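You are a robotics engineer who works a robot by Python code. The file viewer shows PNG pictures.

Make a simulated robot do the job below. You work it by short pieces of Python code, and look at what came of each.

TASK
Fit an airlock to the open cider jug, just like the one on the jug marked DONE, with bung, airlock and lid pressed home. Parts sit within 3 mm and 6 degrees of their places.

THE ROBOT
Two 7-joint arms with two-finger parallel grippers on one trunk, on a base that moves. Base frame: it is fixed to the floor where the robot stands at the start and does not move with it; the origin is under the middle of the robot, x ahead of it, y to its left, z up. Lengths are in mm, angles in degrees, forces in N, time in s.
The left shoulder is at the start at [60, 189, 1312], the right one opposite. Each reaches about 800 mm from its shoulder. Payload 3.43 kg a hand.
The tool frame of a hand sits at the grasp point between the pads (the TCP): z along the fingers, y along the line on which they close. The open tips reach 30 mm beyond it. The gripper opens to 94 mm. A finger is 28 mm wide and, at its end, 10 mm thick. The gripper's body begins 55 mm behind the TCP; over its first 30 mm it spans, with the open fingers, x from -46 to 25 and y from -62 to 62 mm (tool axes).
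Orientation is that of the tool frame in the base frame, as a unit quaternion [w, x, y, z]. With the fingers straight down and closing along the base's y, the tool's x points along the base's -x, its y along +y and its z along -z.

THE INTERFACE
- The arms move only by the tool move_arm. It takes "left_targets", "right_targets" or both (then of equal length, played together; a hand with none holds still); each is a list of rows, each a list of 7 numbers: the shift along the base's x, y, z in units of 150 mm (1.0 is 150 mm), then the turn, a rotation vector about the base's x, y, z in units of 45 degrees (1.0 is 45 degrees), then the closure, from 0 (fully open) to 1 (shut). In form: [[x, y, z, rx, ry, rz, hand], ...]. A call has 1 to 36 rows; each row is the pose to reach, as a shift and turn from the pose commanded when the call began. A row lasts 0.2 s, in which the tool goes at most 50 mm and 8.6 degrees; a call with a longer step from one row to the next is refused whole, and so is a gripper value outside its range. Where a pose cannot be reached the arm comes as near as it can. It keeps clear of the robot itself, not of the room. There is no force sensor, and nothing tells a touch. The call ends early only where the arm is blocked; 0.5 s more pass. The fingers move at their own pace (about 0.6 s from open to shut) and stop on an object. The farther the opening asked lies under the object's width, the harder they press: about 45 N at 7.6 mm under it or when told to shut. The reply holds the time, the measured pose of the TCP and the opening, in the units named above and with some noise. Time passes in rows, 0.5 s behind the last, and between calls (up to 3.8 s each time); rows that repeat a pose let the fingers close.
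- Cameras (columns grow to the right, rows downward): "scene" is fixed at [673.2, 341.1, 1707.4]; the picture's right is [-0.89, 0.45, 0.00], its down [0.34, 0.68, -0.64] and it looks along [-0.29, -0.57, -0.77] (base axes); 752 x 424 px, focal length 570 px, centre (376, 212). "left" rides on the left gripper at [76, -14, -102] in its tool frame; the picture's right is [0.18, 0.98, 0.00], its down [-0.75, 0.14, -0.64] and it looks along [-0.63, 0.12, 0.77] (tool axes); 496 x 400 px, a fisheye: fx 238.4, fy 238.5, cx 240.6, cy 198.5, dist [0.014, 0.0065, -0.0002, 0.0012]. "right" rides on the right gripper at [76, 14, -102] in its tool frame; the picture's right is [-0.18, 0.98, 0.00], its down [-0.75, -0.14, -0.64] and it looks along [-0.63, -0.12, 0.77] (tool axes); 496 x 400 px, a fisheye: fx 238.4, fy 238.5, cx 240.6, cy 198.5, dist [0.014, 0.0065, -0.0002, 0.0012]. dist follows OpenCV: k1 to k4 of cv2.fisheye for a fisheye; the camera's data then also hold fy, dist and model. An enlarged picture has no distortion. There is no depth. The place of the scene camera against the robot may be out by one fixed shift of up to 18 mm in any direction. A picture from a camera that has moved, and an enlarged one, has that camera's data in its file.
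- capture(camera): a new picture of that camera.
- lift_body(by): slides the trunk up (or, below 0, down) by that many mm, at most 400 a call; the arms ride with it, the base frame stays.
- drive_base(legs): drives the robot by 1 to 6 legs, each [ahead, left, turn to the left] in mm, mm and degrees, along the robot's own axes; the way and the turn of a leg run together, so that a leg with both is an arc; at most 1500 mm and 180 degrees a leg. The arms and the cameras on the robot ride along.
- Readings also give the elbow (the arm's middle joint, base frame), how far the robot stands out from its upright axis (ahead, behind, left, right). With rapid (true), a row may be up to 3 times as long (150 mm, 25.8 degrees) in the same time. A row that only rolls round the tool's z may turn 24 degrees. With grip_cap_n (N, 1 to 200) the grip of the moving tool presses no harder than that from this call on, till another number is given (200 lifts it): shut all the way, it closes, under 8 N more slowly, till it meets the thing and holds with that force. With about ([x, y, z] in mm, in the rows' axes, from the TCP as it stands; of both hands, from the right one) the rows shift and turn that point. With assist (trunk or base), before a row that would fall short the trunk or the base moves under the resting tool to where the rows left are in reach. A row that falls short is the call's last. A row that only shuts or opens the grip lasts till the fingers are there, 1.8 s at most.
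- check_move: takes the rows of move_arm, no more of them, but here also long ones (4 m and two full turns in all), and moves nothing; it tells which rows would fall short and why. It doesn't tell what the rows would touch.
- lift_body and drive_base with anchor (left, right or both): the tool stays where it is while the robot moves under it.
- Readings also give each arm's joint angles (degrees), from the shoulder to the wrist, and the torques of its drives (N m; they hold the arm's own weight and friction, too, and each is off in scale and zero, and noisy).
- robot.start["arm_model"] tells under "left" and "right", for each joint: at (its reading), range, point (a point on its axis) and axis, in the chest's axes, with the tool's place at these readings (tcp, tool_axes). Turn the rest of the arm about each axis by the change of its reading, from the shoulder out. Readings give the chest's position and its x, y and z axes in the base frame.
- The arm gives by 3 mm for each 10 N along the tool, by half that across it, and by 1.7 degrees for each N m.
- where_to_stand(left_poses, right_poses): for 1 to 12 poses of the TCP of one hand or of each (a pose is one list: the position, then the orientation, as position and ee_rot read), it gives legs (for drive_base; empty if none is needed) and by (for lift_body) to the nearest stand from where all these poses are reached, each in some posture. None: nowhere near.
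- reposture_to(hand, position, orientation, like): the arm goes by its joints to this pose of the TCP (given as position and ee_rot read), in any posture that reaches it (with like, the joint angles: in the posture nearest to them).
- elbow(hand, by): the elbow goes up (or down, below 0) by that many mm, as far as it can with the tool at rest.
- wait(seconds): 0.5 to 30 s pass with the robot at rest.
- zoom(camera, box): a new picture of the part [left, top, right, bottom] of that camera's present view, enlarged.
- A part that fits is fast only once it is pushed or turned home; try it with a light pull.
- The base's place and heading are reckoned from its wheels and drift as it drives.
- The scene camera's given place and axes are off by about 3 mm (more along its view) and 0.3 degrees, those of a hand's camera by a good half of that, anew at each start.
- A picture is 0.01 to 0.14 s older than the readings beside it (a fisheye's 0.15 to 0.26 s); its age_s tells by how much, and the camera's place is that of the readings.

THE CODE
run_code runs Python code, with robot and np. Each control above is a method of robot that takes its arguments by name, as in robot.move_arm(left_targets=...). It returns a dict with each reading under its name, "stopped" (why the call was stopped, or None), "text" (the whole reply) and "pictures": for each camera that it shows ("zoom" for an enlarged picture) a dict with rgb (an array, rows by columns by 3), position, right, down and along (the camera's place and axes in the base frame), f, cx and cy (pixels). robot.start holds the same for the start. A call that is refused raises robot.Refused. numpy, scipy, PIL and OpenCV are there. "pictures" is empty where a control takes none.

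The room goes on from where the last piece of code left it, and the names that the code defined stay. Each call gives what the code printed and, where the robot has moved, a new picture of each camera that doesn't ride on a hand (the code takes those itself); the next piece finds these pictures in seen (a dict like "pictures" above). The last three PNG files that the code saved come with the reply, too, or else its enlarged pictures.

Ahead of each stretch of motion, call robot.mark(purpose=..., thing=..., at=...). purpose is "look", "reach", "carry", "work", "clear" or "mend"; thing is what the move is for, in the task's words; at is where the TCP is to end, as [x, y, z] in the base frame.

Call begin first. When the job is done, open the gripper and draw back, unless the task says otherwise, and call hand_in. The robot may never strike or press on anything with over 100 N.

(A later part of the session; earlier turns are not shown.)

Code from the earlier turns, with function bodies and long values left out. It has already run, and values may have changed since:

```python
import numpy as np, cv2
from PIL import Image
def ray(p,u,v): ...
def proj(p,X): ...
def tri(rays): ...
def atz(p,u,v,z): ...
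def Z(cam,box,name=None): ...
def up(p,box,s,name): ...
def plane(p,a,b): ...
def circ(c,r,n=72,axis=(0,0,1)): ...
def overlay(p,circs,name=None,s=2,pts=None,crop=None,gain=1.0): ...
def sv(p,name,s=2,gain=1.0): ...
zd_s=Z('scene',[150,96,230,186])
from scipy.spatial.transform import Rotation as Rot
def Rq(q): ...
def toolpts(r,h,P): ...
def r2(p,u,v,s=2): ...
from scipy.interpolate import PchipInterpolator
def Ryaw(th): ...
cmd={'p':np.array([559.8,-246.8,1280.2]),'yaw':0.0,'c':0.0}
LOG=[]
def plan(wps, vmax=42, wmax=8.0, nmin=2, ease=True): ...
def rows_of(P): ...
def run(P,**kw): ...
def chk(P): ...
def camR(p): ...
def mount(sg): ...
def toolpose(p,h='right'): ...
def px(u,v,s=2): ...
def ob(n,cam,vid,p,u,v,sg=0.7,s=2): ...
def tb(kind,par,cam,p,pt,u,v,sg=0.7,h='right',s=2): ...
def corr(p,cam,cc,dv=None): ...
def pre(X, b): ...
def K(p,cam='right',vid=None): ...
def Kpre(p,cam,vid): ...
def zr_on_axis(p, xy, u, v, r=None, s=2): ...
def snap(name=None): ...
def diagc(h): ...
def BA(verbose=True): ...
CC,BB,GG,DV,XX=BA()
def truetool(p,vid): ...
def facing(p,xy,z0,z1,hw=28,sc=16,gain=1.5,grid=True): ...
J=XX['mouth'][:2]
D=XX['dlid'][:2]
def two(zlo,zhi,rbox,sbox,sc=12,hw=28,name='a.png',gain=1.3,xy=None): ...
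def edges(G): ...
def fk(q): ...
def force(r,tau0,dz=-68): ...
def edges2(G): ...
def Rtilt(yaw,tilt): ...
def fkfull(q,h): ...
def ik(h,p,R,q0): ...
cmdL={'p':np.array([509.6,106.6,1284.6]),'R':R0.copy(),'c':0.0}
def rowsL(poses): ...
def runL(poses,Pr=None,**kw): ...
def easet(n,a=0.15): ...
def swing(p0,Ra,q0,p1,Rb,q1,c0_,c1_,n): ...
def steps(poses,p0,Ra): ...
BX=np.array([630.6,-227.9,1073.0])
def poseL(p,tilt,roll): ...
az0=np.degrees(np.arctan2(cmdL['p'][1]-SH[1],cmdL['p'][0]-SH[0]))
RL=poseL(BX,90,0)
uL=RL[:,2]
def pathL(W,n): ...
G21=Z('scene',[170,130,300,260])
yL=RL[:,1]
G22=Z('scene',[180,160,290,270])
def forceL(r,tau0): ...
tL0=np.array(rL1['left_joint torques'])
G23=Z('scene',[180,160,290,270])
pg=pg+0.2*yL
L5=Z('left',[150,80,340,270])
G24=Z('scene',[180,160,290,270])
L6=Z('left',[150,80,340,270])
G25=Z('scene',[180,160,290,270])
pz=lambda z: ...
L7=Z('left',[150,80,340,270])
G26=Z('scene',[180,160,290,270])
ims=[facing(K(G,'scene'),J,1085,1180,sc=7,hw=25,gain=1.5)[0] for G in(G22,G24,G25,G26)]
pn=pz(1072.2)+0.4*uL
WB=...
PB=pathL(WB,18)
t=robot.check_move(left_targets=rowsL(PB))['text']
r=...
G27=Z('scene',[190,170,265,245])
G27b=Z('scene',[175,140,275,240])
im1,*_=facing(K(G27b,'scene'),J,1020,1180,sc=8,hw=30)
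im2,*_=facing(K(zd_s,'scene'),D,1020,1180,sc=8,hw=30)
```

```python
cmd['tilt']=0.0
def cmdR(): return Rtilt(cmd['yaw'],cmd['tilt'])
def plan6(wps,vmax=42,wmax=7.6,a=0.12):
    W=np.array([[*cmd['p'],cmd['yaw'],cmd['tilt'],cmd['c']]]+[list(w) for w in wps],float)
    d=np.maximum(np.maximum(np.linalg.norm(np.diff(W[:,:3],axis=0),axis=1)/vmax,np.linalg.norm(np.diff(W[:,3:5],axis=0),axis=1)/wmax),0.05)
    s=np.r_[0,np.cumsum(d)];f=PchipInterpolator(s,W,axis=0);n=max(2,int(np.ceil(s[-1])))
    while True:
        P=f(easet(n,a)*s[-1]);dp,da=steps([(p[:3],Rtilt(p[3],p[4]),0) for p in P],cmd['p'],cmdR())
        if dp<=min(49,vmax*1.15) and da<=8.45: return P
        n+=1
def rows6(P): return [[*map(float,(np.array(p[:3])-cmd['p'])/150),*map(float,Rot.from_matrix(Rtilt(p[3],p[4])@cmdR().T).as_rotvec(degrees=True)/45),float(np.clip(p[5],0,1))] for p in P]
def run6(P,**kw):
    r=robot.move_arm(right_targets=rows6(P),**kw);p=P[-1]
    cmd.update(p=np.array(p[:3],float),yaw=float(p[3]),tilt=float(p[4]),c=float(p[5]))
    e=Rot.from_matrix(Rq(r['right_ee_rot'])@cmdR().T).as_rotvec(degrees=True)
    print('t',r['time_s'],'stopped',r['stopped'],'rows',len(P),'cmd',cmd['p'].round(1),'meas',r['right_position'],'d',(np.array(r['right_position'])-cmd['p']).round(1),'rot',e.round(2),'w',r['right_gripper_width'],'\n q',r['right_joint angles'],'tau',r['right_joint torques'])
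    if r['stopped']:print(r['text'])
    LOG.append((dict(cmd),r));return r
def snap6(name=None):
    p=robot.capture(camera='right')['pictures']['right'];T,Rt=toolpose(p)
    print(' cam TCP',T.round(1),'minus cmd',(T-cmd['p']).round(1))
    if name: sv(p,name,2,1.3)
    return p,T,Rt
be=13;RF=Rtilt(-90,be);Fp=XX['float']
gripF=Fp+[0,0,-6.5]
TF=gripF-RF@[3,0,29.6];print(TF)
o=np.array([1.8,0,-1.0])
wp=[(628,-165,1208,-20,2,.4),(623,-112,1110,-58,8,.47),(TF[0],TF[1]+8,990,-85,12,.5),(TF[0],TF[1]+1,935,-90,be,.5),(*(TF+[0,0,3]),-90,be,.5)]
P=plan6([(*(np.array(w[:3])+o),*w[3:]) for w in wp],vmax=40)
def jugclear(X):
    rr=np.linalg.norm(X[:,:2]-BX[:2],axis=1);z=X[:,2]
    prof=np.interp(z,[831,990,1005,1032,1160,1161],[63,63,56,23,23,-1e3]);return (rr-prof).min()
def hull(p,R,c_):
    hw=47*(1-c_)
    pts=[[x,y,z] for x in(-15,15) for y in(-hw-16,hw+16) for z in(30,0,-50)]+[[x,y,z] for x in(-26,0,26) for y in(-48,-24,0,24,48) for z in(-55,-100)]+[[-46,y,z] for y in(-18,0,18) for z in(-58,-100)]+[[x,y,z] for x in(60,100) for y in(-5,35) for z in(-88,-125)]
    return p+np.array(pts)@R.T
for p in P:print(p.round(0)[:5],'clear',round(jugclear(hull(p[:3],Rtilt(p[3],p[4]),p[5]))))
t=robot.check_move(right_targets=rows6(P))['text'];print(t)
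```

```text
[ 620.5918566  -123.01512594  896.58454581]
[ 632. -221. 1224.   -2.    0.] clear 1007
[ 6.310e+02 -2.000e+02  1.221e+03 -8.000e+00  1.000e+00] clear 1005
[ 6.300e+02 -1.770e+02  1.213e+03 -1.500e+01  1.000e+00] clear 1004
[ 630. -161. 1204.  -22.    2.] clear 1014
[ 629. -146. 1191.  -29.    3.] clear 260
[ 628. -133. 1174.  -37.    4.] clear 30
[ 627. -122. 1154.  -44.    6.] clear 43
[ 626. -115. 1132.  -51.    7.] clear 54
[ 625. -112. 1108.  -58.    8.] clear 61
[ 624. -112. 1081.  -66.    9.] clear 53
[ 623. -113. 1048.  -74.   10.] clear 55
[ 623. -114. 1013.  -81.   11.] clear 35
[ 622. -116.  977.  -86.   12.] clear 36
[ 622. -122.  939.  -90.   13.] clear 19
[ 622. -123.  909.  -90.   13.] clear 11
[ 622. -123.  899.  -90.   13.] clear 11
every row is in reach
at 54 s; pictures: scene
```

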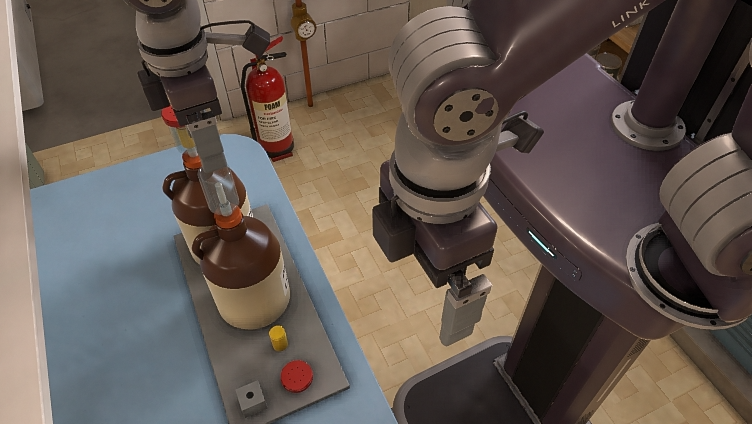

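```python
robot.mark(purpose='reach',thing='airlock float',at=[float(x) for x in TF])
r=run6(P)
PR28,T,Rt=snap6('a.png')
R28a=Z('right',[180,90,300,210]);G28=Z('scene',[240,295,320,375])
F=XX['float'][:2]
im1,*a1=facing(K(R28a),F,810,905,sc=10,hw=36,gain=1.7);im2,*a2=facing(K(G28,'scene'),F,810,905,sc=10,hw=36,gain=1.7)
Image.fromarray(np.hstack([im1,im2])).save('b.png');print(a1[-1],a2[-1])
overlay(K(R28a),[((*F,873.6),11.5),((*F,831),12.3)],'c.png',2,[T+Rt@[x,y,29.6] for x in(-13.8,13.8) for y in(-24.1,24.1)],gain=1.6)
print('float top in tool',Rt.T@(XX['float']-T))
```

```text
t 58.2 stopped None rows 16 cmd [ 622.4 -123.   898.6] meas [620.5, -122.0, 899.1] d [-1.9  1.   0.5] rot [0.33 0.01 0.08] w 47.2 
 q [-16.2, 62.4, 27.1, 76.3, -35.4, 21.4, 140.0] tau [-0.32, -16.52, -7.92, -1.55, -0.04, 0.16, 0.02]
 cam TCP [ 620.5 -121.2  897.9] minus cmd [-1.9  1.8 -0.7]
[-0.99064487  0.13646515] [-0.993754    0.11159291]
float top in tool [-5.50466048e-03  1.12588231e-01  2.49569749e+01]
at 58 s; pictures: scene, a.png, b.png, c.png
```

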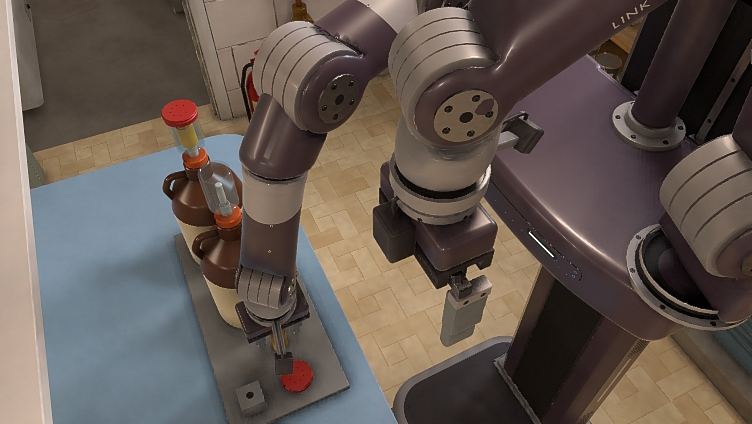

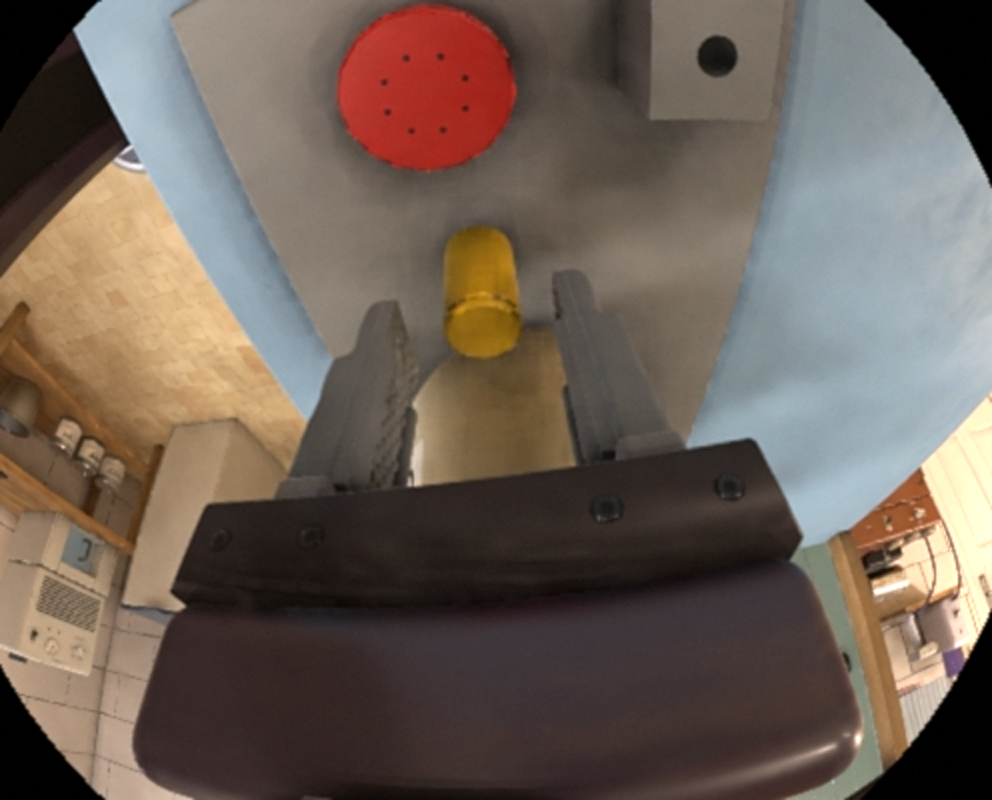

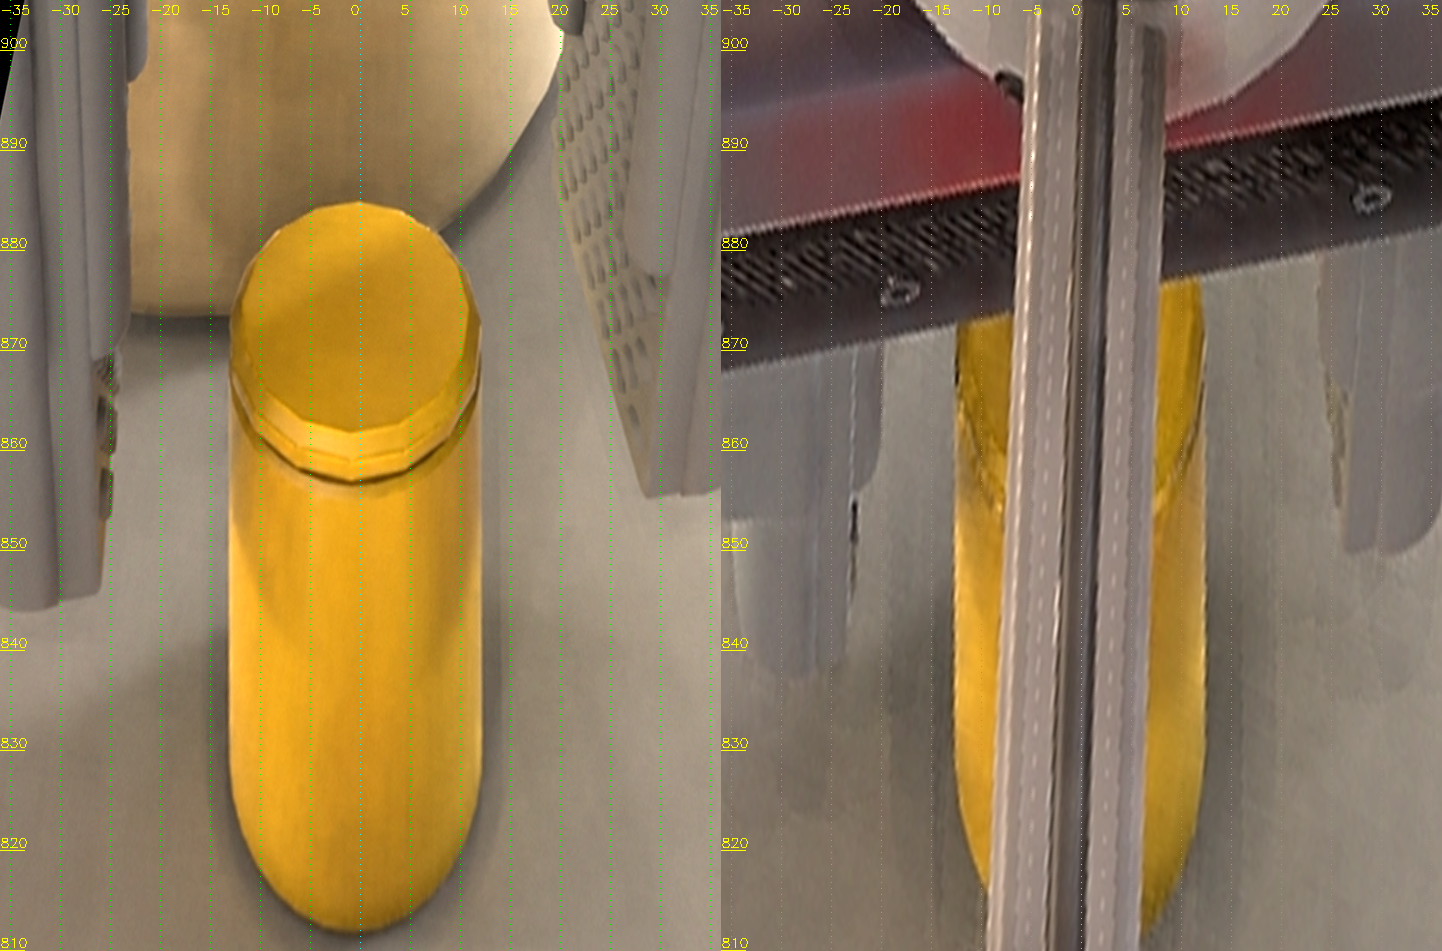

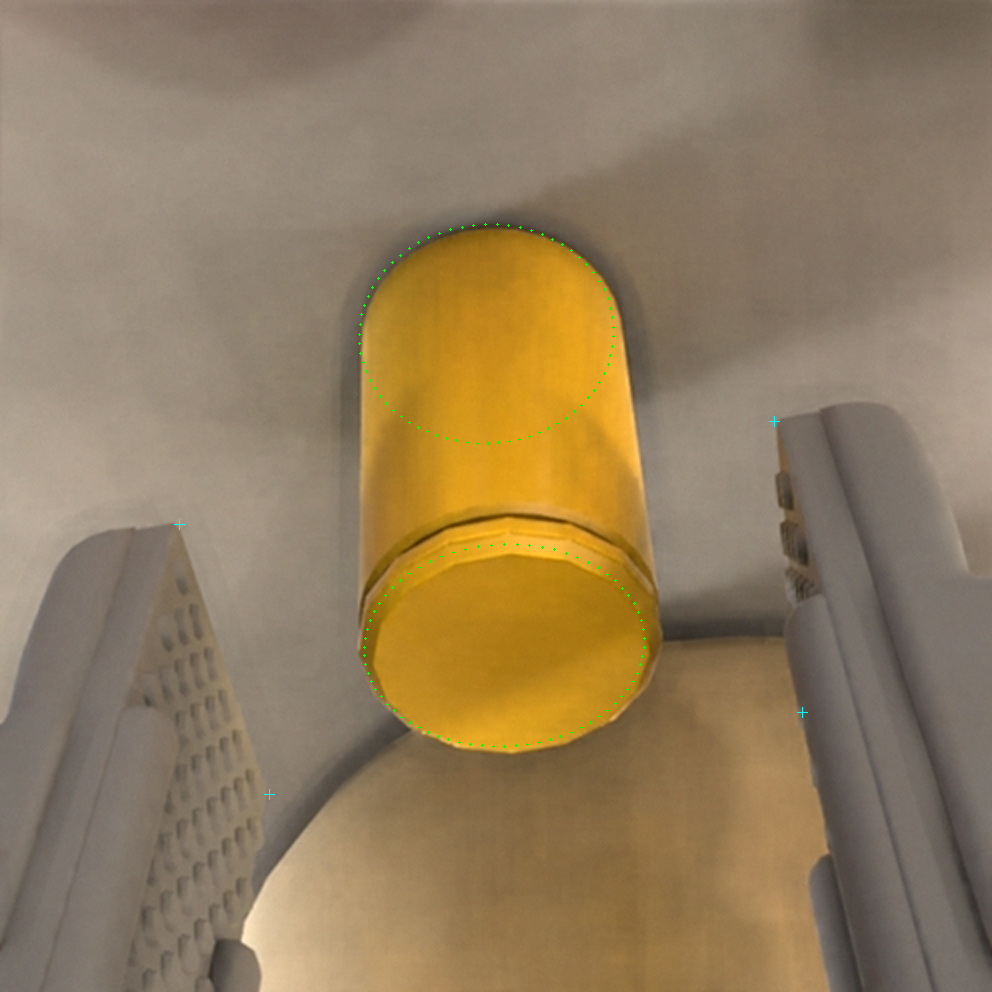

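```python
g=cmd['p']+[0.5,-1.2,-2.0]
r=run6(np.array([[*g,-90,be,.58],[*g,-90,be,1.0]]),grip_cap_n=12)
R29=Z('right',[180,90,300,210])
if 21<r['right_gripper_width']<27:
    TP=np.array([630.6,-227.9,1205])-Rtilt(0,be)@[2,0,23];print(TP)
    robot.mark(purpose='carry',thing='airlock float',at=[float(x) for x in TP])
    o=np.array([1.8,0,-1.0])
    wp=[(621,-120,935,-90,be,1),(621,-112,1010,-82,be,1),(622,-112,1120,-56,be,1),(623,-150,1216,-24,be,1),(TP[0],-200,1234,-5,be,1),(*TP,0,be,1)]
    P=plan6([(*(np.array(w[:3])+o),*w[3:]) for w in wp],vmax=40)
    cl=[]
    for p in P:
        R=Rtilt(p[3],p[4]);top=p[:3]+R@[2,0,23];fl=np.vstack([circ(top-[0,0,43],12.5,12),circ(top,12.5,12)])
        cl.append((round(jugclear(hull(p[:3],R,.73))),round(jugclear(fl))))
    print(cl);t=robot.check_move(right_targets=rows6(P))['text'];print(t)
    if 'every row' in t and min(min(c_) for c_ in cl)>7:
        r=run6(P)
        PR30,T,Rt=snap6('b.png')
        R30a,G30=two(1075,1235,[180,70,300,210],[165,115,270,220],sc=8,hw=32,gain=1.4)
sv(R29,'c.png',2,1.5)
```

```text
t 60.4 stopped None rows 2 cmd [ 622.9 -124.2  896.6] meas [620.5, -122.7, 898.2] d [-2.4  1.5  1.6] rot [-0.07  0.25  0.05] w 24.2 
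 q [-16.1, 62.7, 27.0, 75.9, -35.4, 21.8, 139.9] tau [-0.1, -16.39, -7.58, -1.56, -0.15, 0.07, 0.07]
[ 627.37486588 -227.9        1227.8604136 ]
[(10, 26), (20, 30), (33, 35), (33, 37), (57, 38), (57, 55), (62, 78), (59, 77), (51, 71), (41, 62), (1043, 50), (1028, 38), (1009, 1045), (1007, 1023), (1011, 1002), (1001, 1011)]
every row is in reach
t 64.5 stopped None rows 16 cmd [ 629.2 -227.9 1226.9] meas [627.7, -230.7, 1226.0] d [-1.5 -2.8 -0.9] rot [-0.13 -0.21  0.1 ] w 24.2 
 q [6.7, 13.5, 10.7, 111.6, 2.7, 31.0, -8.9] tau [-0.67, -11.19, -8.02, -4.21, -0.02, -0.31, 0.06]
 cam TCP [ 627.8 -229.6 1226.8] minus cmd [-1.4 -1.7 -0. ]
e1 [-0.128 -0.992] e2 [-0.997  0.076] centre cols 256 769
at 65 s; pictures: scene, b.png, a.png, c.png
```

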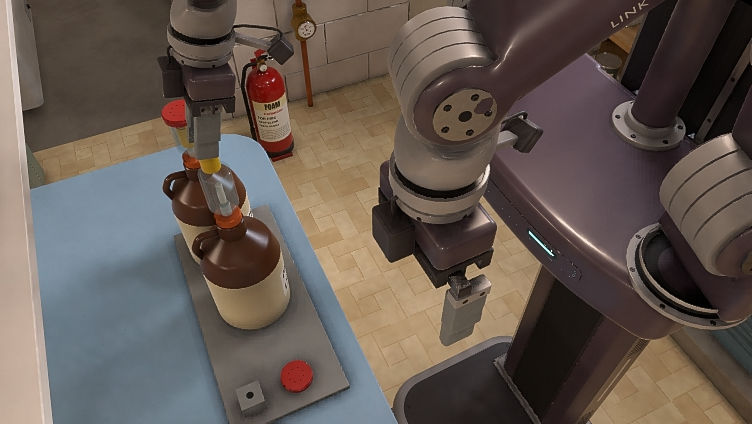

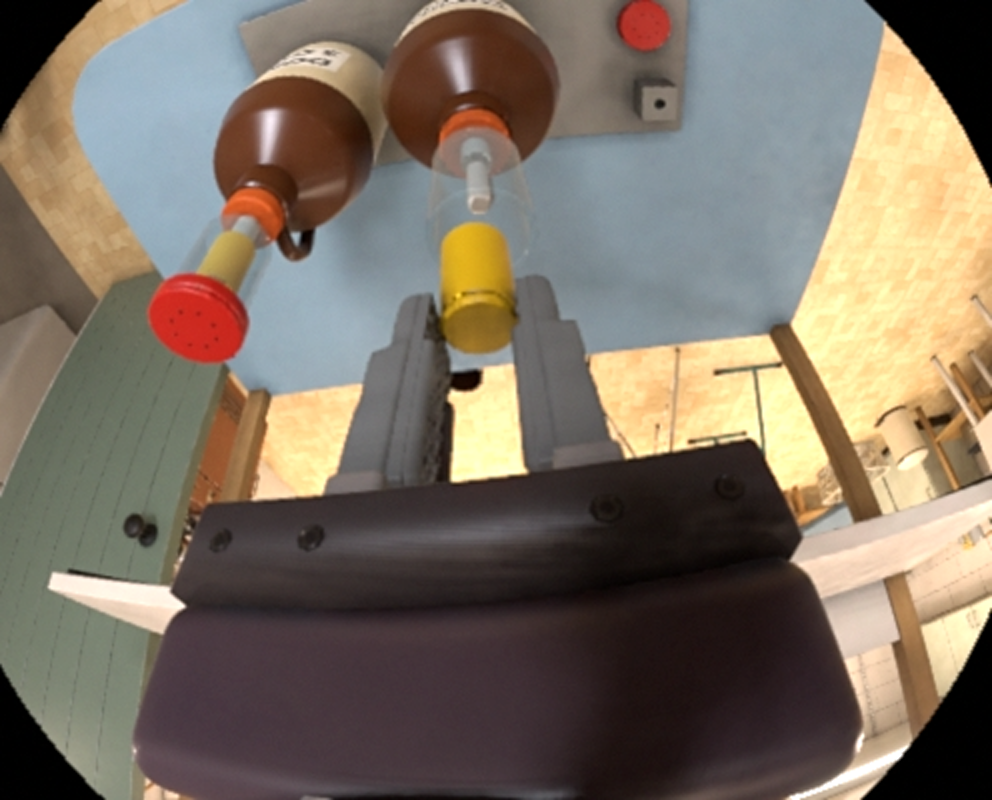

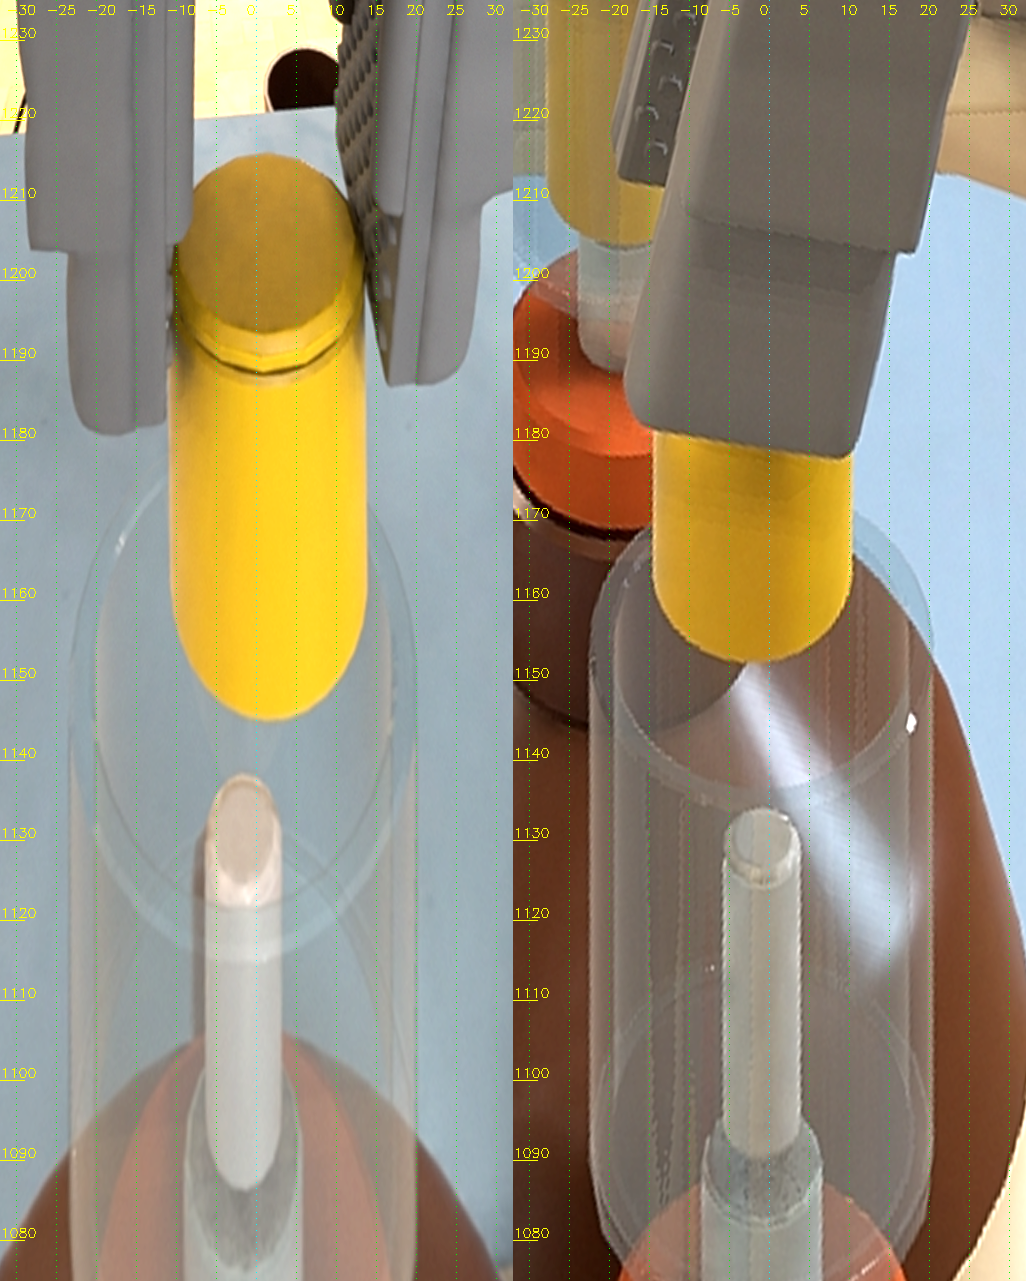

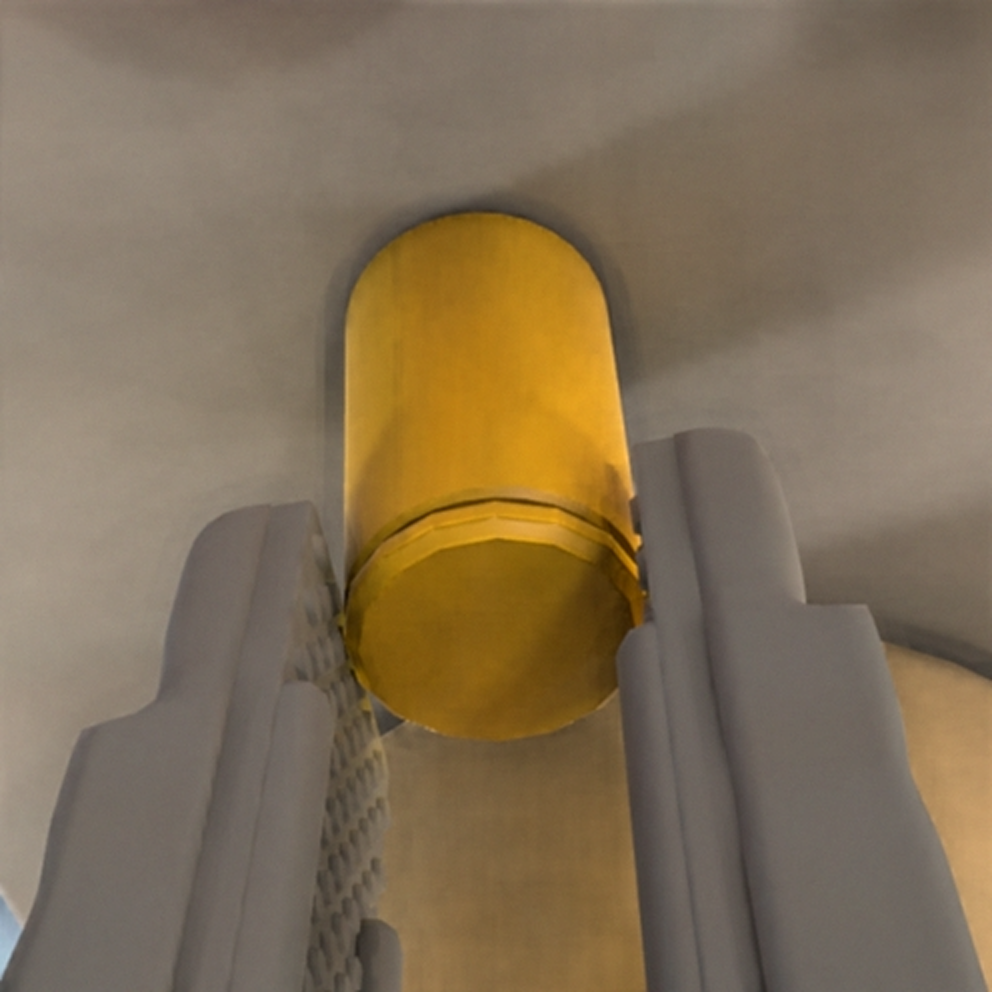

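```python
robot.mark(purpose='carry',thing='airlock float',at=[627,-227.7,1189.5])
c0=cmd['p']+[-0.8,2.8,0]
r=run6(np.array([[*(c0+[0,0,dz]),0,be,1] for dz in(-4,-14,-25,-33,-36.5)]))
PR31,T,Rt=snap6()
R31a,G31=two(1075,1190,[185,70,295,190],[175,135,265,225],sc=11,hw=30,gain=1.4)
```

```text
t 65.9 stopped None rows 5 cmd [ 628.4 -225.1 1190.4] meas [624.6, -223.8, 1191.2] d [-3.8  1.3  0.8] rot [-0.13 -0.09  0.1 ] w 24.2 
 q [5.7, 16.1, 13.9, 112.7, 2.8, 24.3, -8.1] tau [-0.7, -11.71, -8.13, -3.65, -0.03, -0.37, 0.04]
 cam TCP [ 625.4 -223.  1190.4] minus cmd [-3.   2.1  0.1]
e1 [-0.189 -0.982] e2 [-0.997  0.076] centre cols 330 991
at 66 s; pictures: scene, a.png
```

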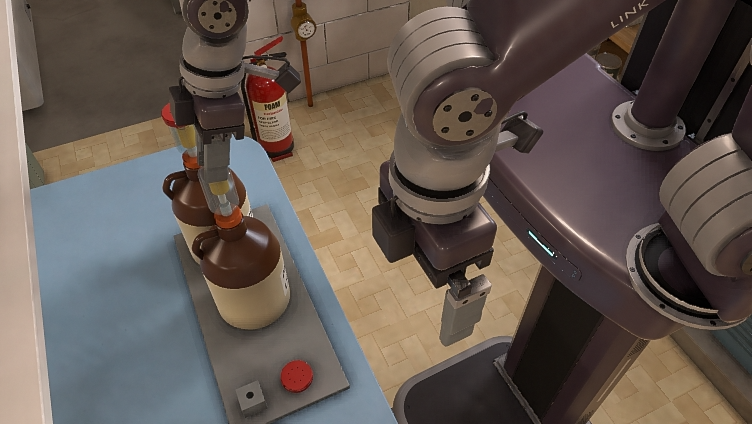

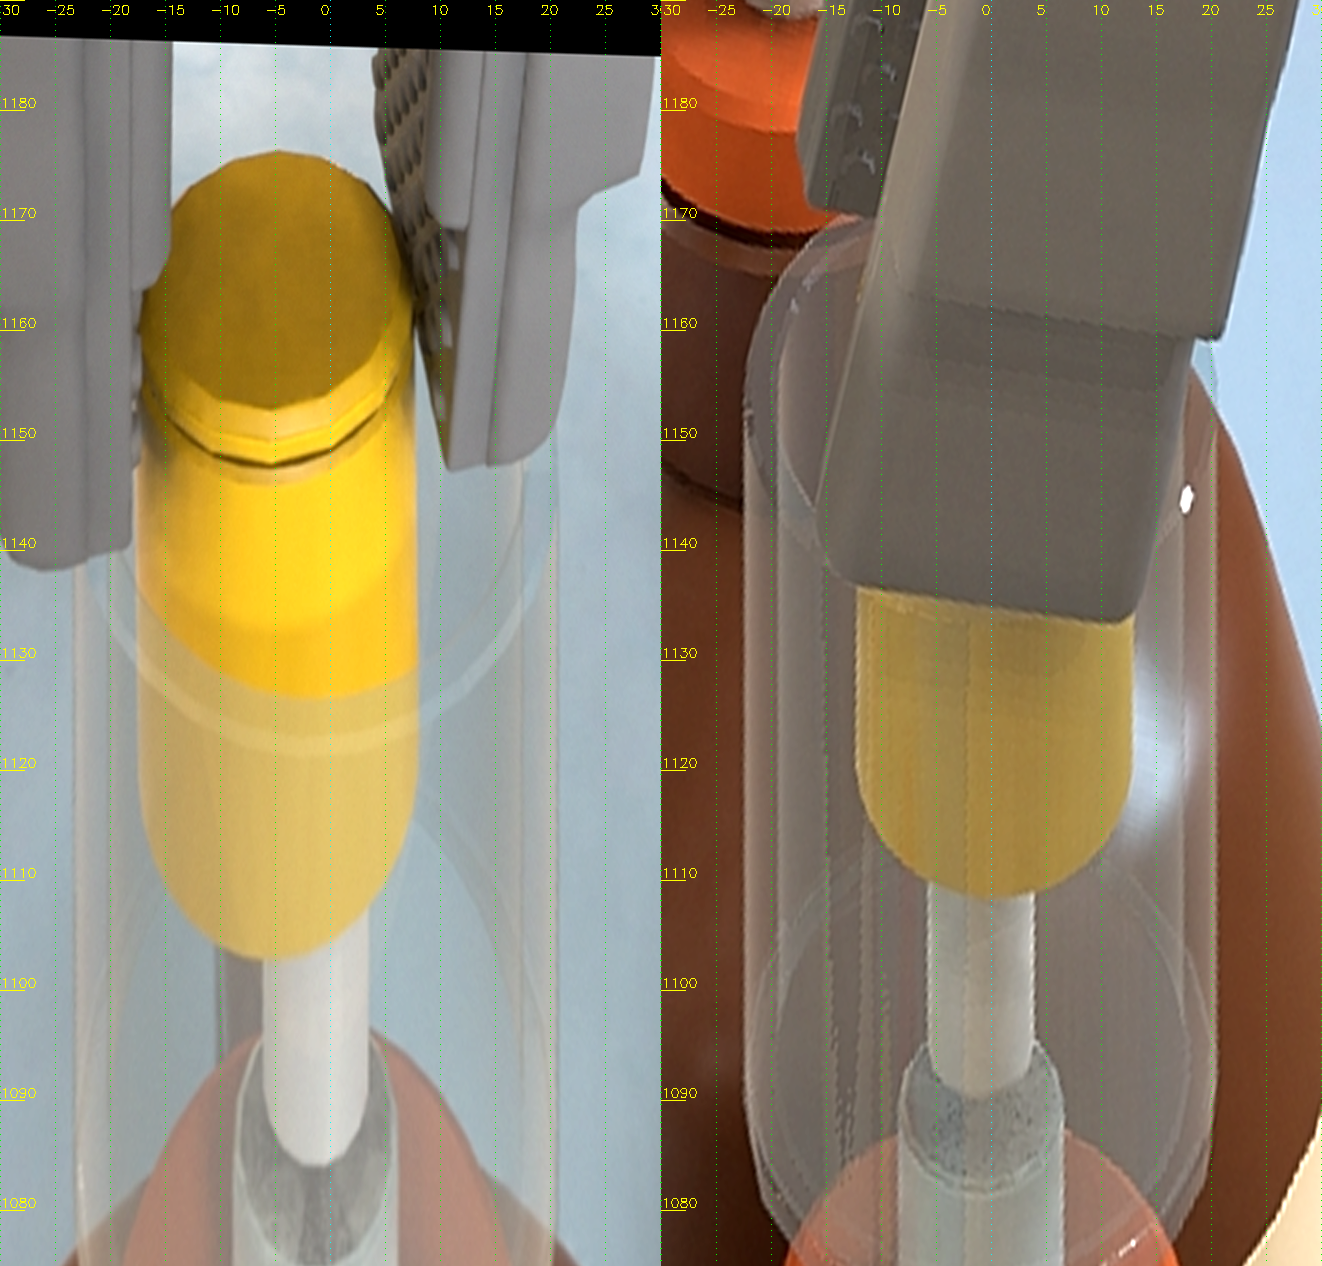

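```python
PR32,T,Rt=snap6()
R32a,G32=two(1075,1190,[185,70,295,190],[175,135,265,225],sc=11,hw=30,gain=1.4)
for cm,rr in LOG:
    if abs(cm['p'][1]+228)<6: print(rr['time_s'],cm['p'].round(1),(np.array(rr['right_position'])-cm['p']).round(1),rr['right_joint angles'][0],rr['right_joint torques'][0],rr['chest position'],np.round(rr['chest axes'][0],4))
```

```text
cam TCP [ 625.4 -223.  1190.4] minus cmd [-3.   2.1  0.1]
e1 [-0.189 -0.982] e2 [-0.997  0.076] centre cols 330 991
13.0 [ 631.7 -228.4 1117.4] [-1.5 -2.1  1.1] 5.9 -0.15 [176.6, -0.5, 1311.9] [ 1.0e+00 -3.0e-04 -1.4e-03]
14.3 [ 633.8 -225.9 1092.4] [-1.4 -0.9  1.2] 5.3 -2.89 [176.4, -2.1, 1311.6] [ 1.0e+00 -5.0e-04 -1.1e-03]
15.5 [ 633.3 -226.6 1076.4] [-2.3 -0.7 11.6] 5.4 -2.38 [174.8, -0.6, 1312.0] [ 1.0e+00 -3.0e-04  1.6e-03]
16.2 [ 632.8 -227.  1089.7] [-1.8 -0.4 -1.6] 5.5 -0.61 [177.0, -1.8, 1310.7] [ 1.0e+00 -1.0e-04 -2.1e-03]
17.3 [ 632.5 -227.2 1086.5] [-1.1 -0.3  0.4] 5.4 -0.49 [176.2, -0.5, 1312.0] [ 1.0e+00 -3.0e-04 -1.4e-03]
23.6 [ 632.4 -226.7 1179.8] [-2.6  2.2  1.9] 5.2 -0.76 [177.2, -0.7, 1312.1] [ 1.0e+00 -3.0e-04 -1.2e-03]
24.6 [ 633.1 -229.6 1162.3] [-2.3  0.1  2. ] 5.9 -0.25 [177.4, -0.9, 1312.1] [ 1.0e+00 -3.0e-04 -1.3e-03]
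25.6 [ 632.1 -229.  1145.3] [-2.7 -0.5  0.6] 5.8 -0.6 [177.6, -1.0, 1312.1] [ 1.0e+00 -3.0e-04 -1.5e-03]
26.7 [ 632.1 -229.  1125.3] [-2.2  1.5 13.5] 5.8 -0.5 [171.6, 0.9, 1312.0] [ 1.0e+00 -3.0e-04  1.2e-03]
27.7 [ 632.4 -228.2 1140.2] [-1.6 -1.8 -0.7] 5.9 0.27 [177.3, -0.4, 1311.6] [ 1.0e+00 -2.0e-04 -1.1e-03]
28.7 [ 632.1 -228.2 1161. ] [-1.7 -0.3  0.5] 5.8 -0.43 [177.5, -0.7, 1311.8] [ 1.0e+00 -3.0e-04 -1.3e-03]
29.8 [ 631.7 -227.7 1141. ] [-0.7 -0.5  0.4] 5.7 -0.4 [177.5, -0.7, 1311.8] [ 1.0e+00 -3.0e-04 -1.3e-03]
31.1 [ 631.7 -227.7 1121. ] [-1.8  0.3 17.4] 5.6 -1.87 [173.3, 1.1, 1313.1] [ 1.0e+00 -5.0e-04  1.7e-03]
32.9 [ 631.7 -228.1 1138.9] [-1.8  0.3  2.6] 5.7 -0.29 [177.2, 1.1, 1311.9] [ 1.0e+00 -3.0e-04 -1.3e-03]
34.7 [ 631.9 -228.1 1141. ] [-1.9 -0.3  1.4] 5.8 -0.41 [177.4, 1.1, 1312.0] [ 1.0e+00 -3.0e-04 -1.5e-03]
36.9 [ 631.9 -228.1 1133. ] [-2.3 -1.1  5. ] 5.6 -0.88 [176.4, 0.3, 1311.3] [ 1.e+00 -2.e-04 -3.e-04]
37.6 [ 631.9 -228.3 1137.3] [-2.1 -0.9  0.8] 5.7 -0.33 [176.4, 0.1, 1312.7] [ 1.0e+00 -3.0e-04 -1.1e-03]
38.2 [ 631.9 -228.3 1138.7] [-1.8 -1.3  0.4] 5.7 -0.89 [176.9, 0.1, 1312.8] [ 1.0e+00 -2.0e-04 -1.4e-03]
38.9 [ 631.9 -228.2 1136.3] [-1.6 -0.6 -0.1] 5.7 -0.49 [176.9, 0.0, 1312.9] [ 1.0e+00 -3.0e-04 -1.4e-03]
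64.5 [ 629.2 -227.9 1226.9] [-1.5 -2.8 -0.9] 6.7 -0.67 [176.9, 0.4, 1312.9] [ 1.0e+00 -3.0e-04 -1.1e-03]
65.9 [ 628.4 -225.1 1190.4] [-3.8  1.3  0.8] 5.7 -0.7 [177.0, 0.4, 1312.9] [ 1.0e+00 -3.0e-04 -1.2e-03]
at 66 s; pictures: a.png
```

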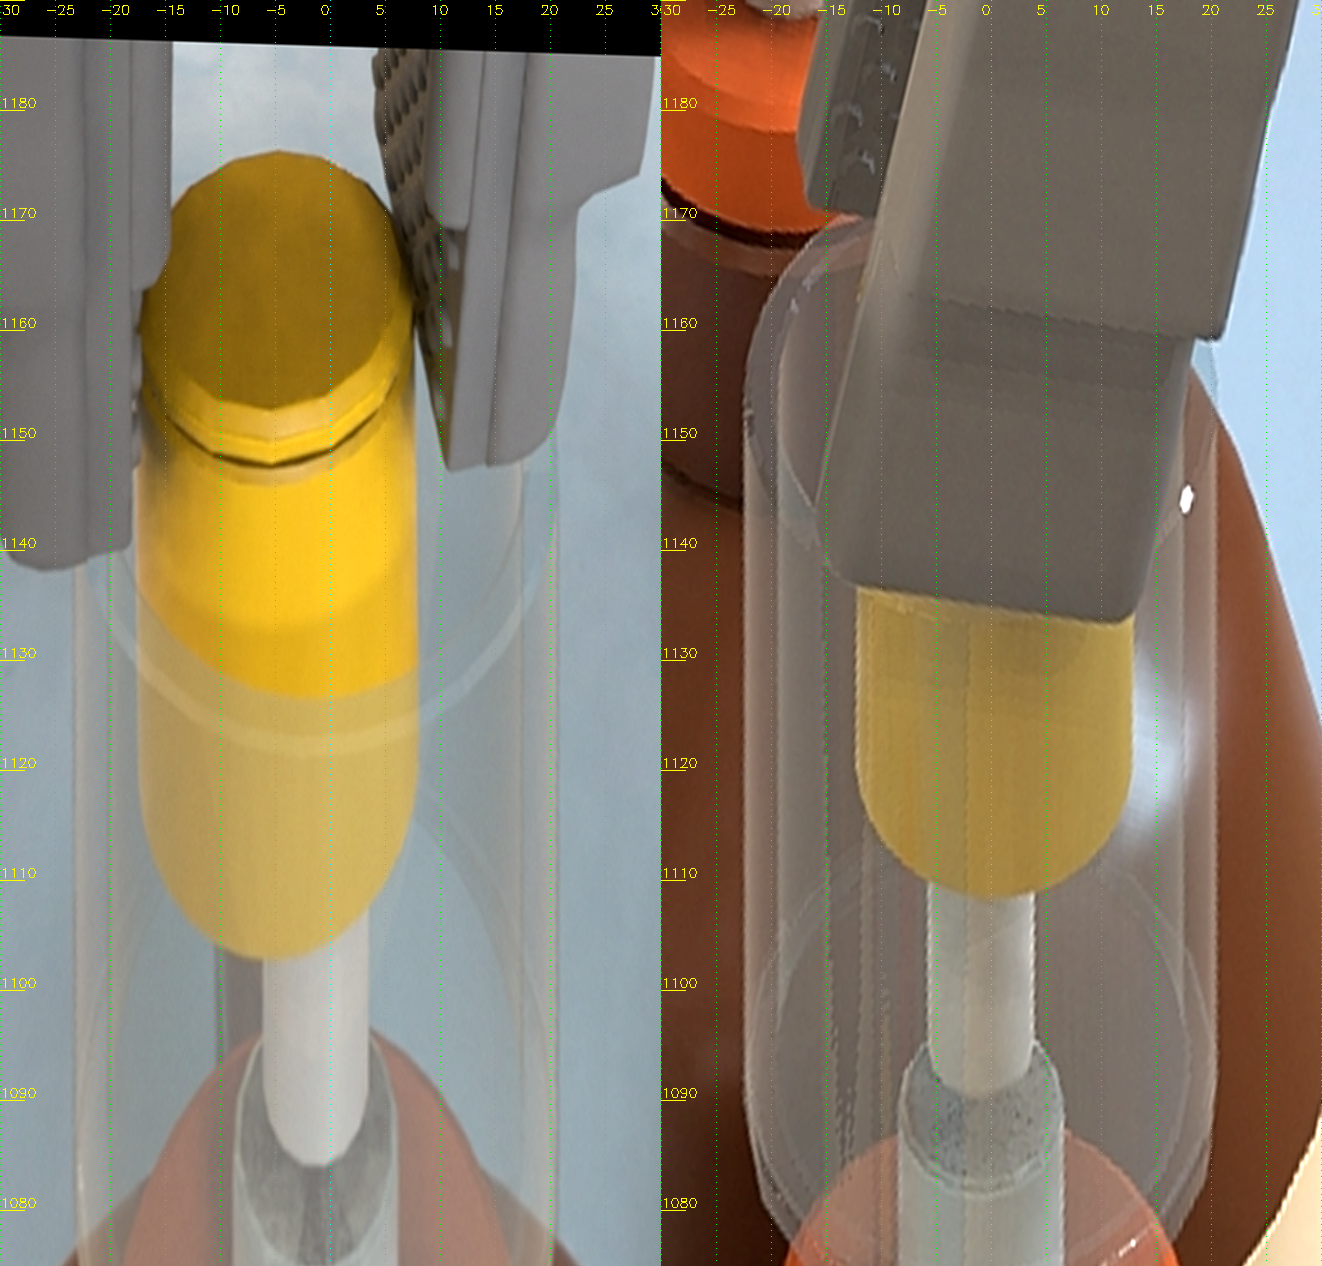

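```python
c0=cmd['p']+[0.6,-2.6,-2.0]
r=run6(np.array([[*(cmd['p']*.4+c0*.6),0,be,1],[*c0,0,be,1]]))
PR33,T,Rt=snap6()
R33a,G33=two(1075,1190,[185,70,295,190],[175,135,265,225],sc=11,hw=30,gain=1.4)
```

```text
t 66.7 stopped None rows 2 cmd [ 629.  -227.7 1188.4] meas [626.7, -226.3, 1189.3] d [-2.3  1.4  0.9] rot [-0.13 -0.21  0.1 ] w 24.2 
 q [6.2, 16.5, 14.0, 112.4, 3.1, 24.1, -9.0] tau [-0.37, -11.19, -8.11, -4.12, 0.05, -0.34, 0.01]
 cam TCP [ 627.3 -225.9 1188.3] minus cmd [-1.7  1.8 -0.1]
e1 [-0.164 -0.987] e2 [-0.997  0.076] centre cols 330 991
at 67 s; pictures: scene, a.png
```

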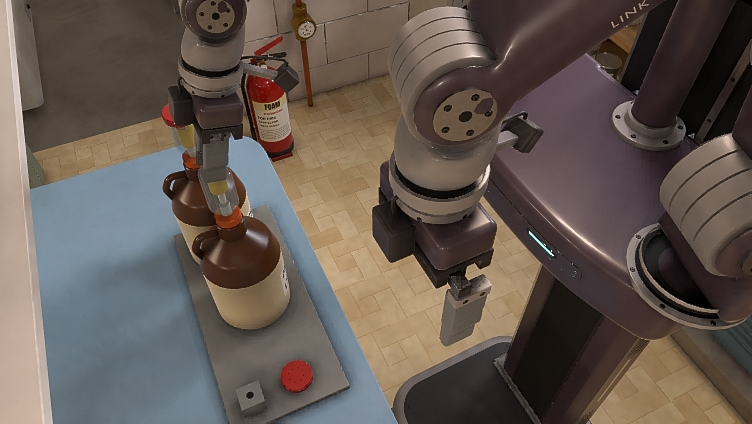

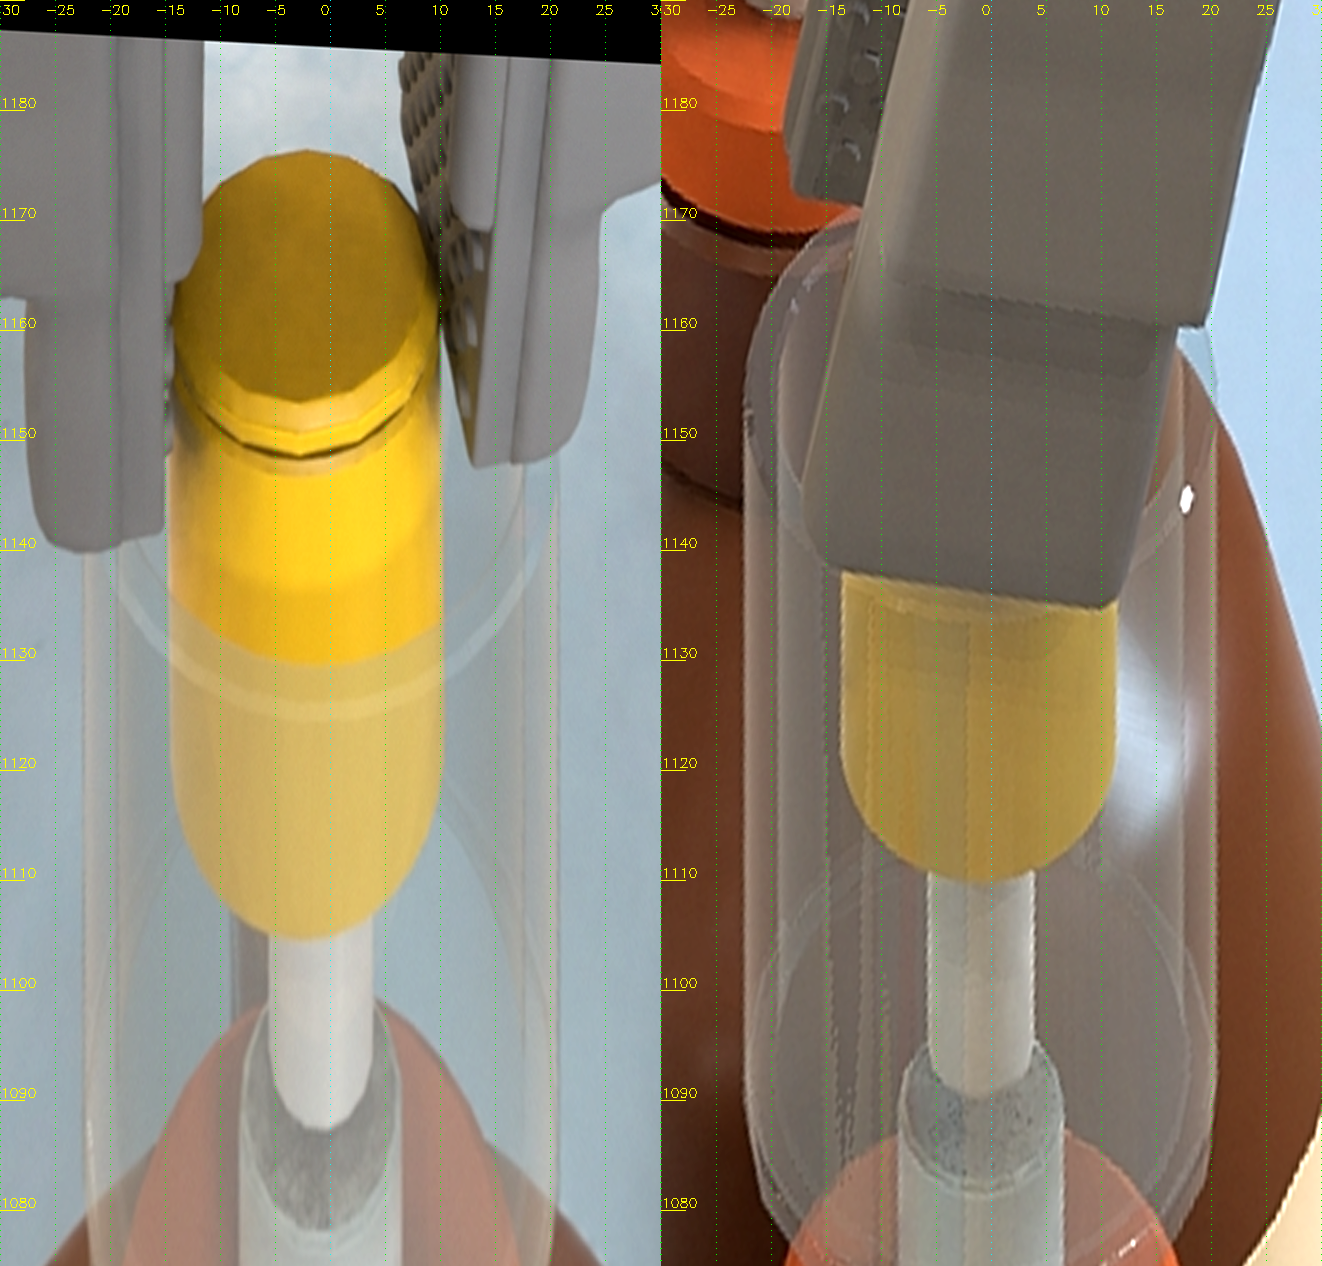

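```python
c0=cmd['p']+[0,-1.1,0]
robot.mark(purpose='carry',thing='airlock float',at=[627,-227.4,1188.5])
r=run6(np.array([[*c0,0,be,1]]))
robot.mark(purpose='clear',thing='airlock float',at=[627,-227.4,1188.5])
r=run6(np.array([[*c0,0,be,0.66]]))
PR34,T,Rt=snap6()
R34a,G34=two(1060,1175,[185,70,295,190],[175,140,270,235],sc=11,hw=30,gain=1.4)
```

```text
t 67.1 stopped None rows 1 cmd [ 629.  -228.8 1188.4] meas [627.5, -226.9, 1189.1] d [-1.5  1.9  0.7] rot [-0.13 -0.21  0.1 ] w 24.2 
 q [6.3, 16.5, 14.0, 112.4, 3.2, 24.0, -9.2] tau [-0.3, -11.56, -8.06, -3.88, 0.04, -0.32, 0.0]
t 67.7 stopped None rows 1 cmd [ 629.  -228.8 1188.4] meas [628.0, -226.8, 1189.2] d [-1.   2.   0.8] rot [-0.13 -0.09  0.1 ] w 32.4 
 q [6.3, 16.6, 13.9, 112.3, 3.2, 24.2, -9.2] tau [-0.44, -11.31, -8.21, -3.9, 0.01, -0.29, 0.04]
 cam TCP [ 627.1 -228.1 1188.9] minus cmd [-1.8  0.7  0.6]
e1 [-0.144 -0.99 ] e2 [-0.997  0.076] centre cols 330 991
at 68 s; pictures: scene, a.png
```

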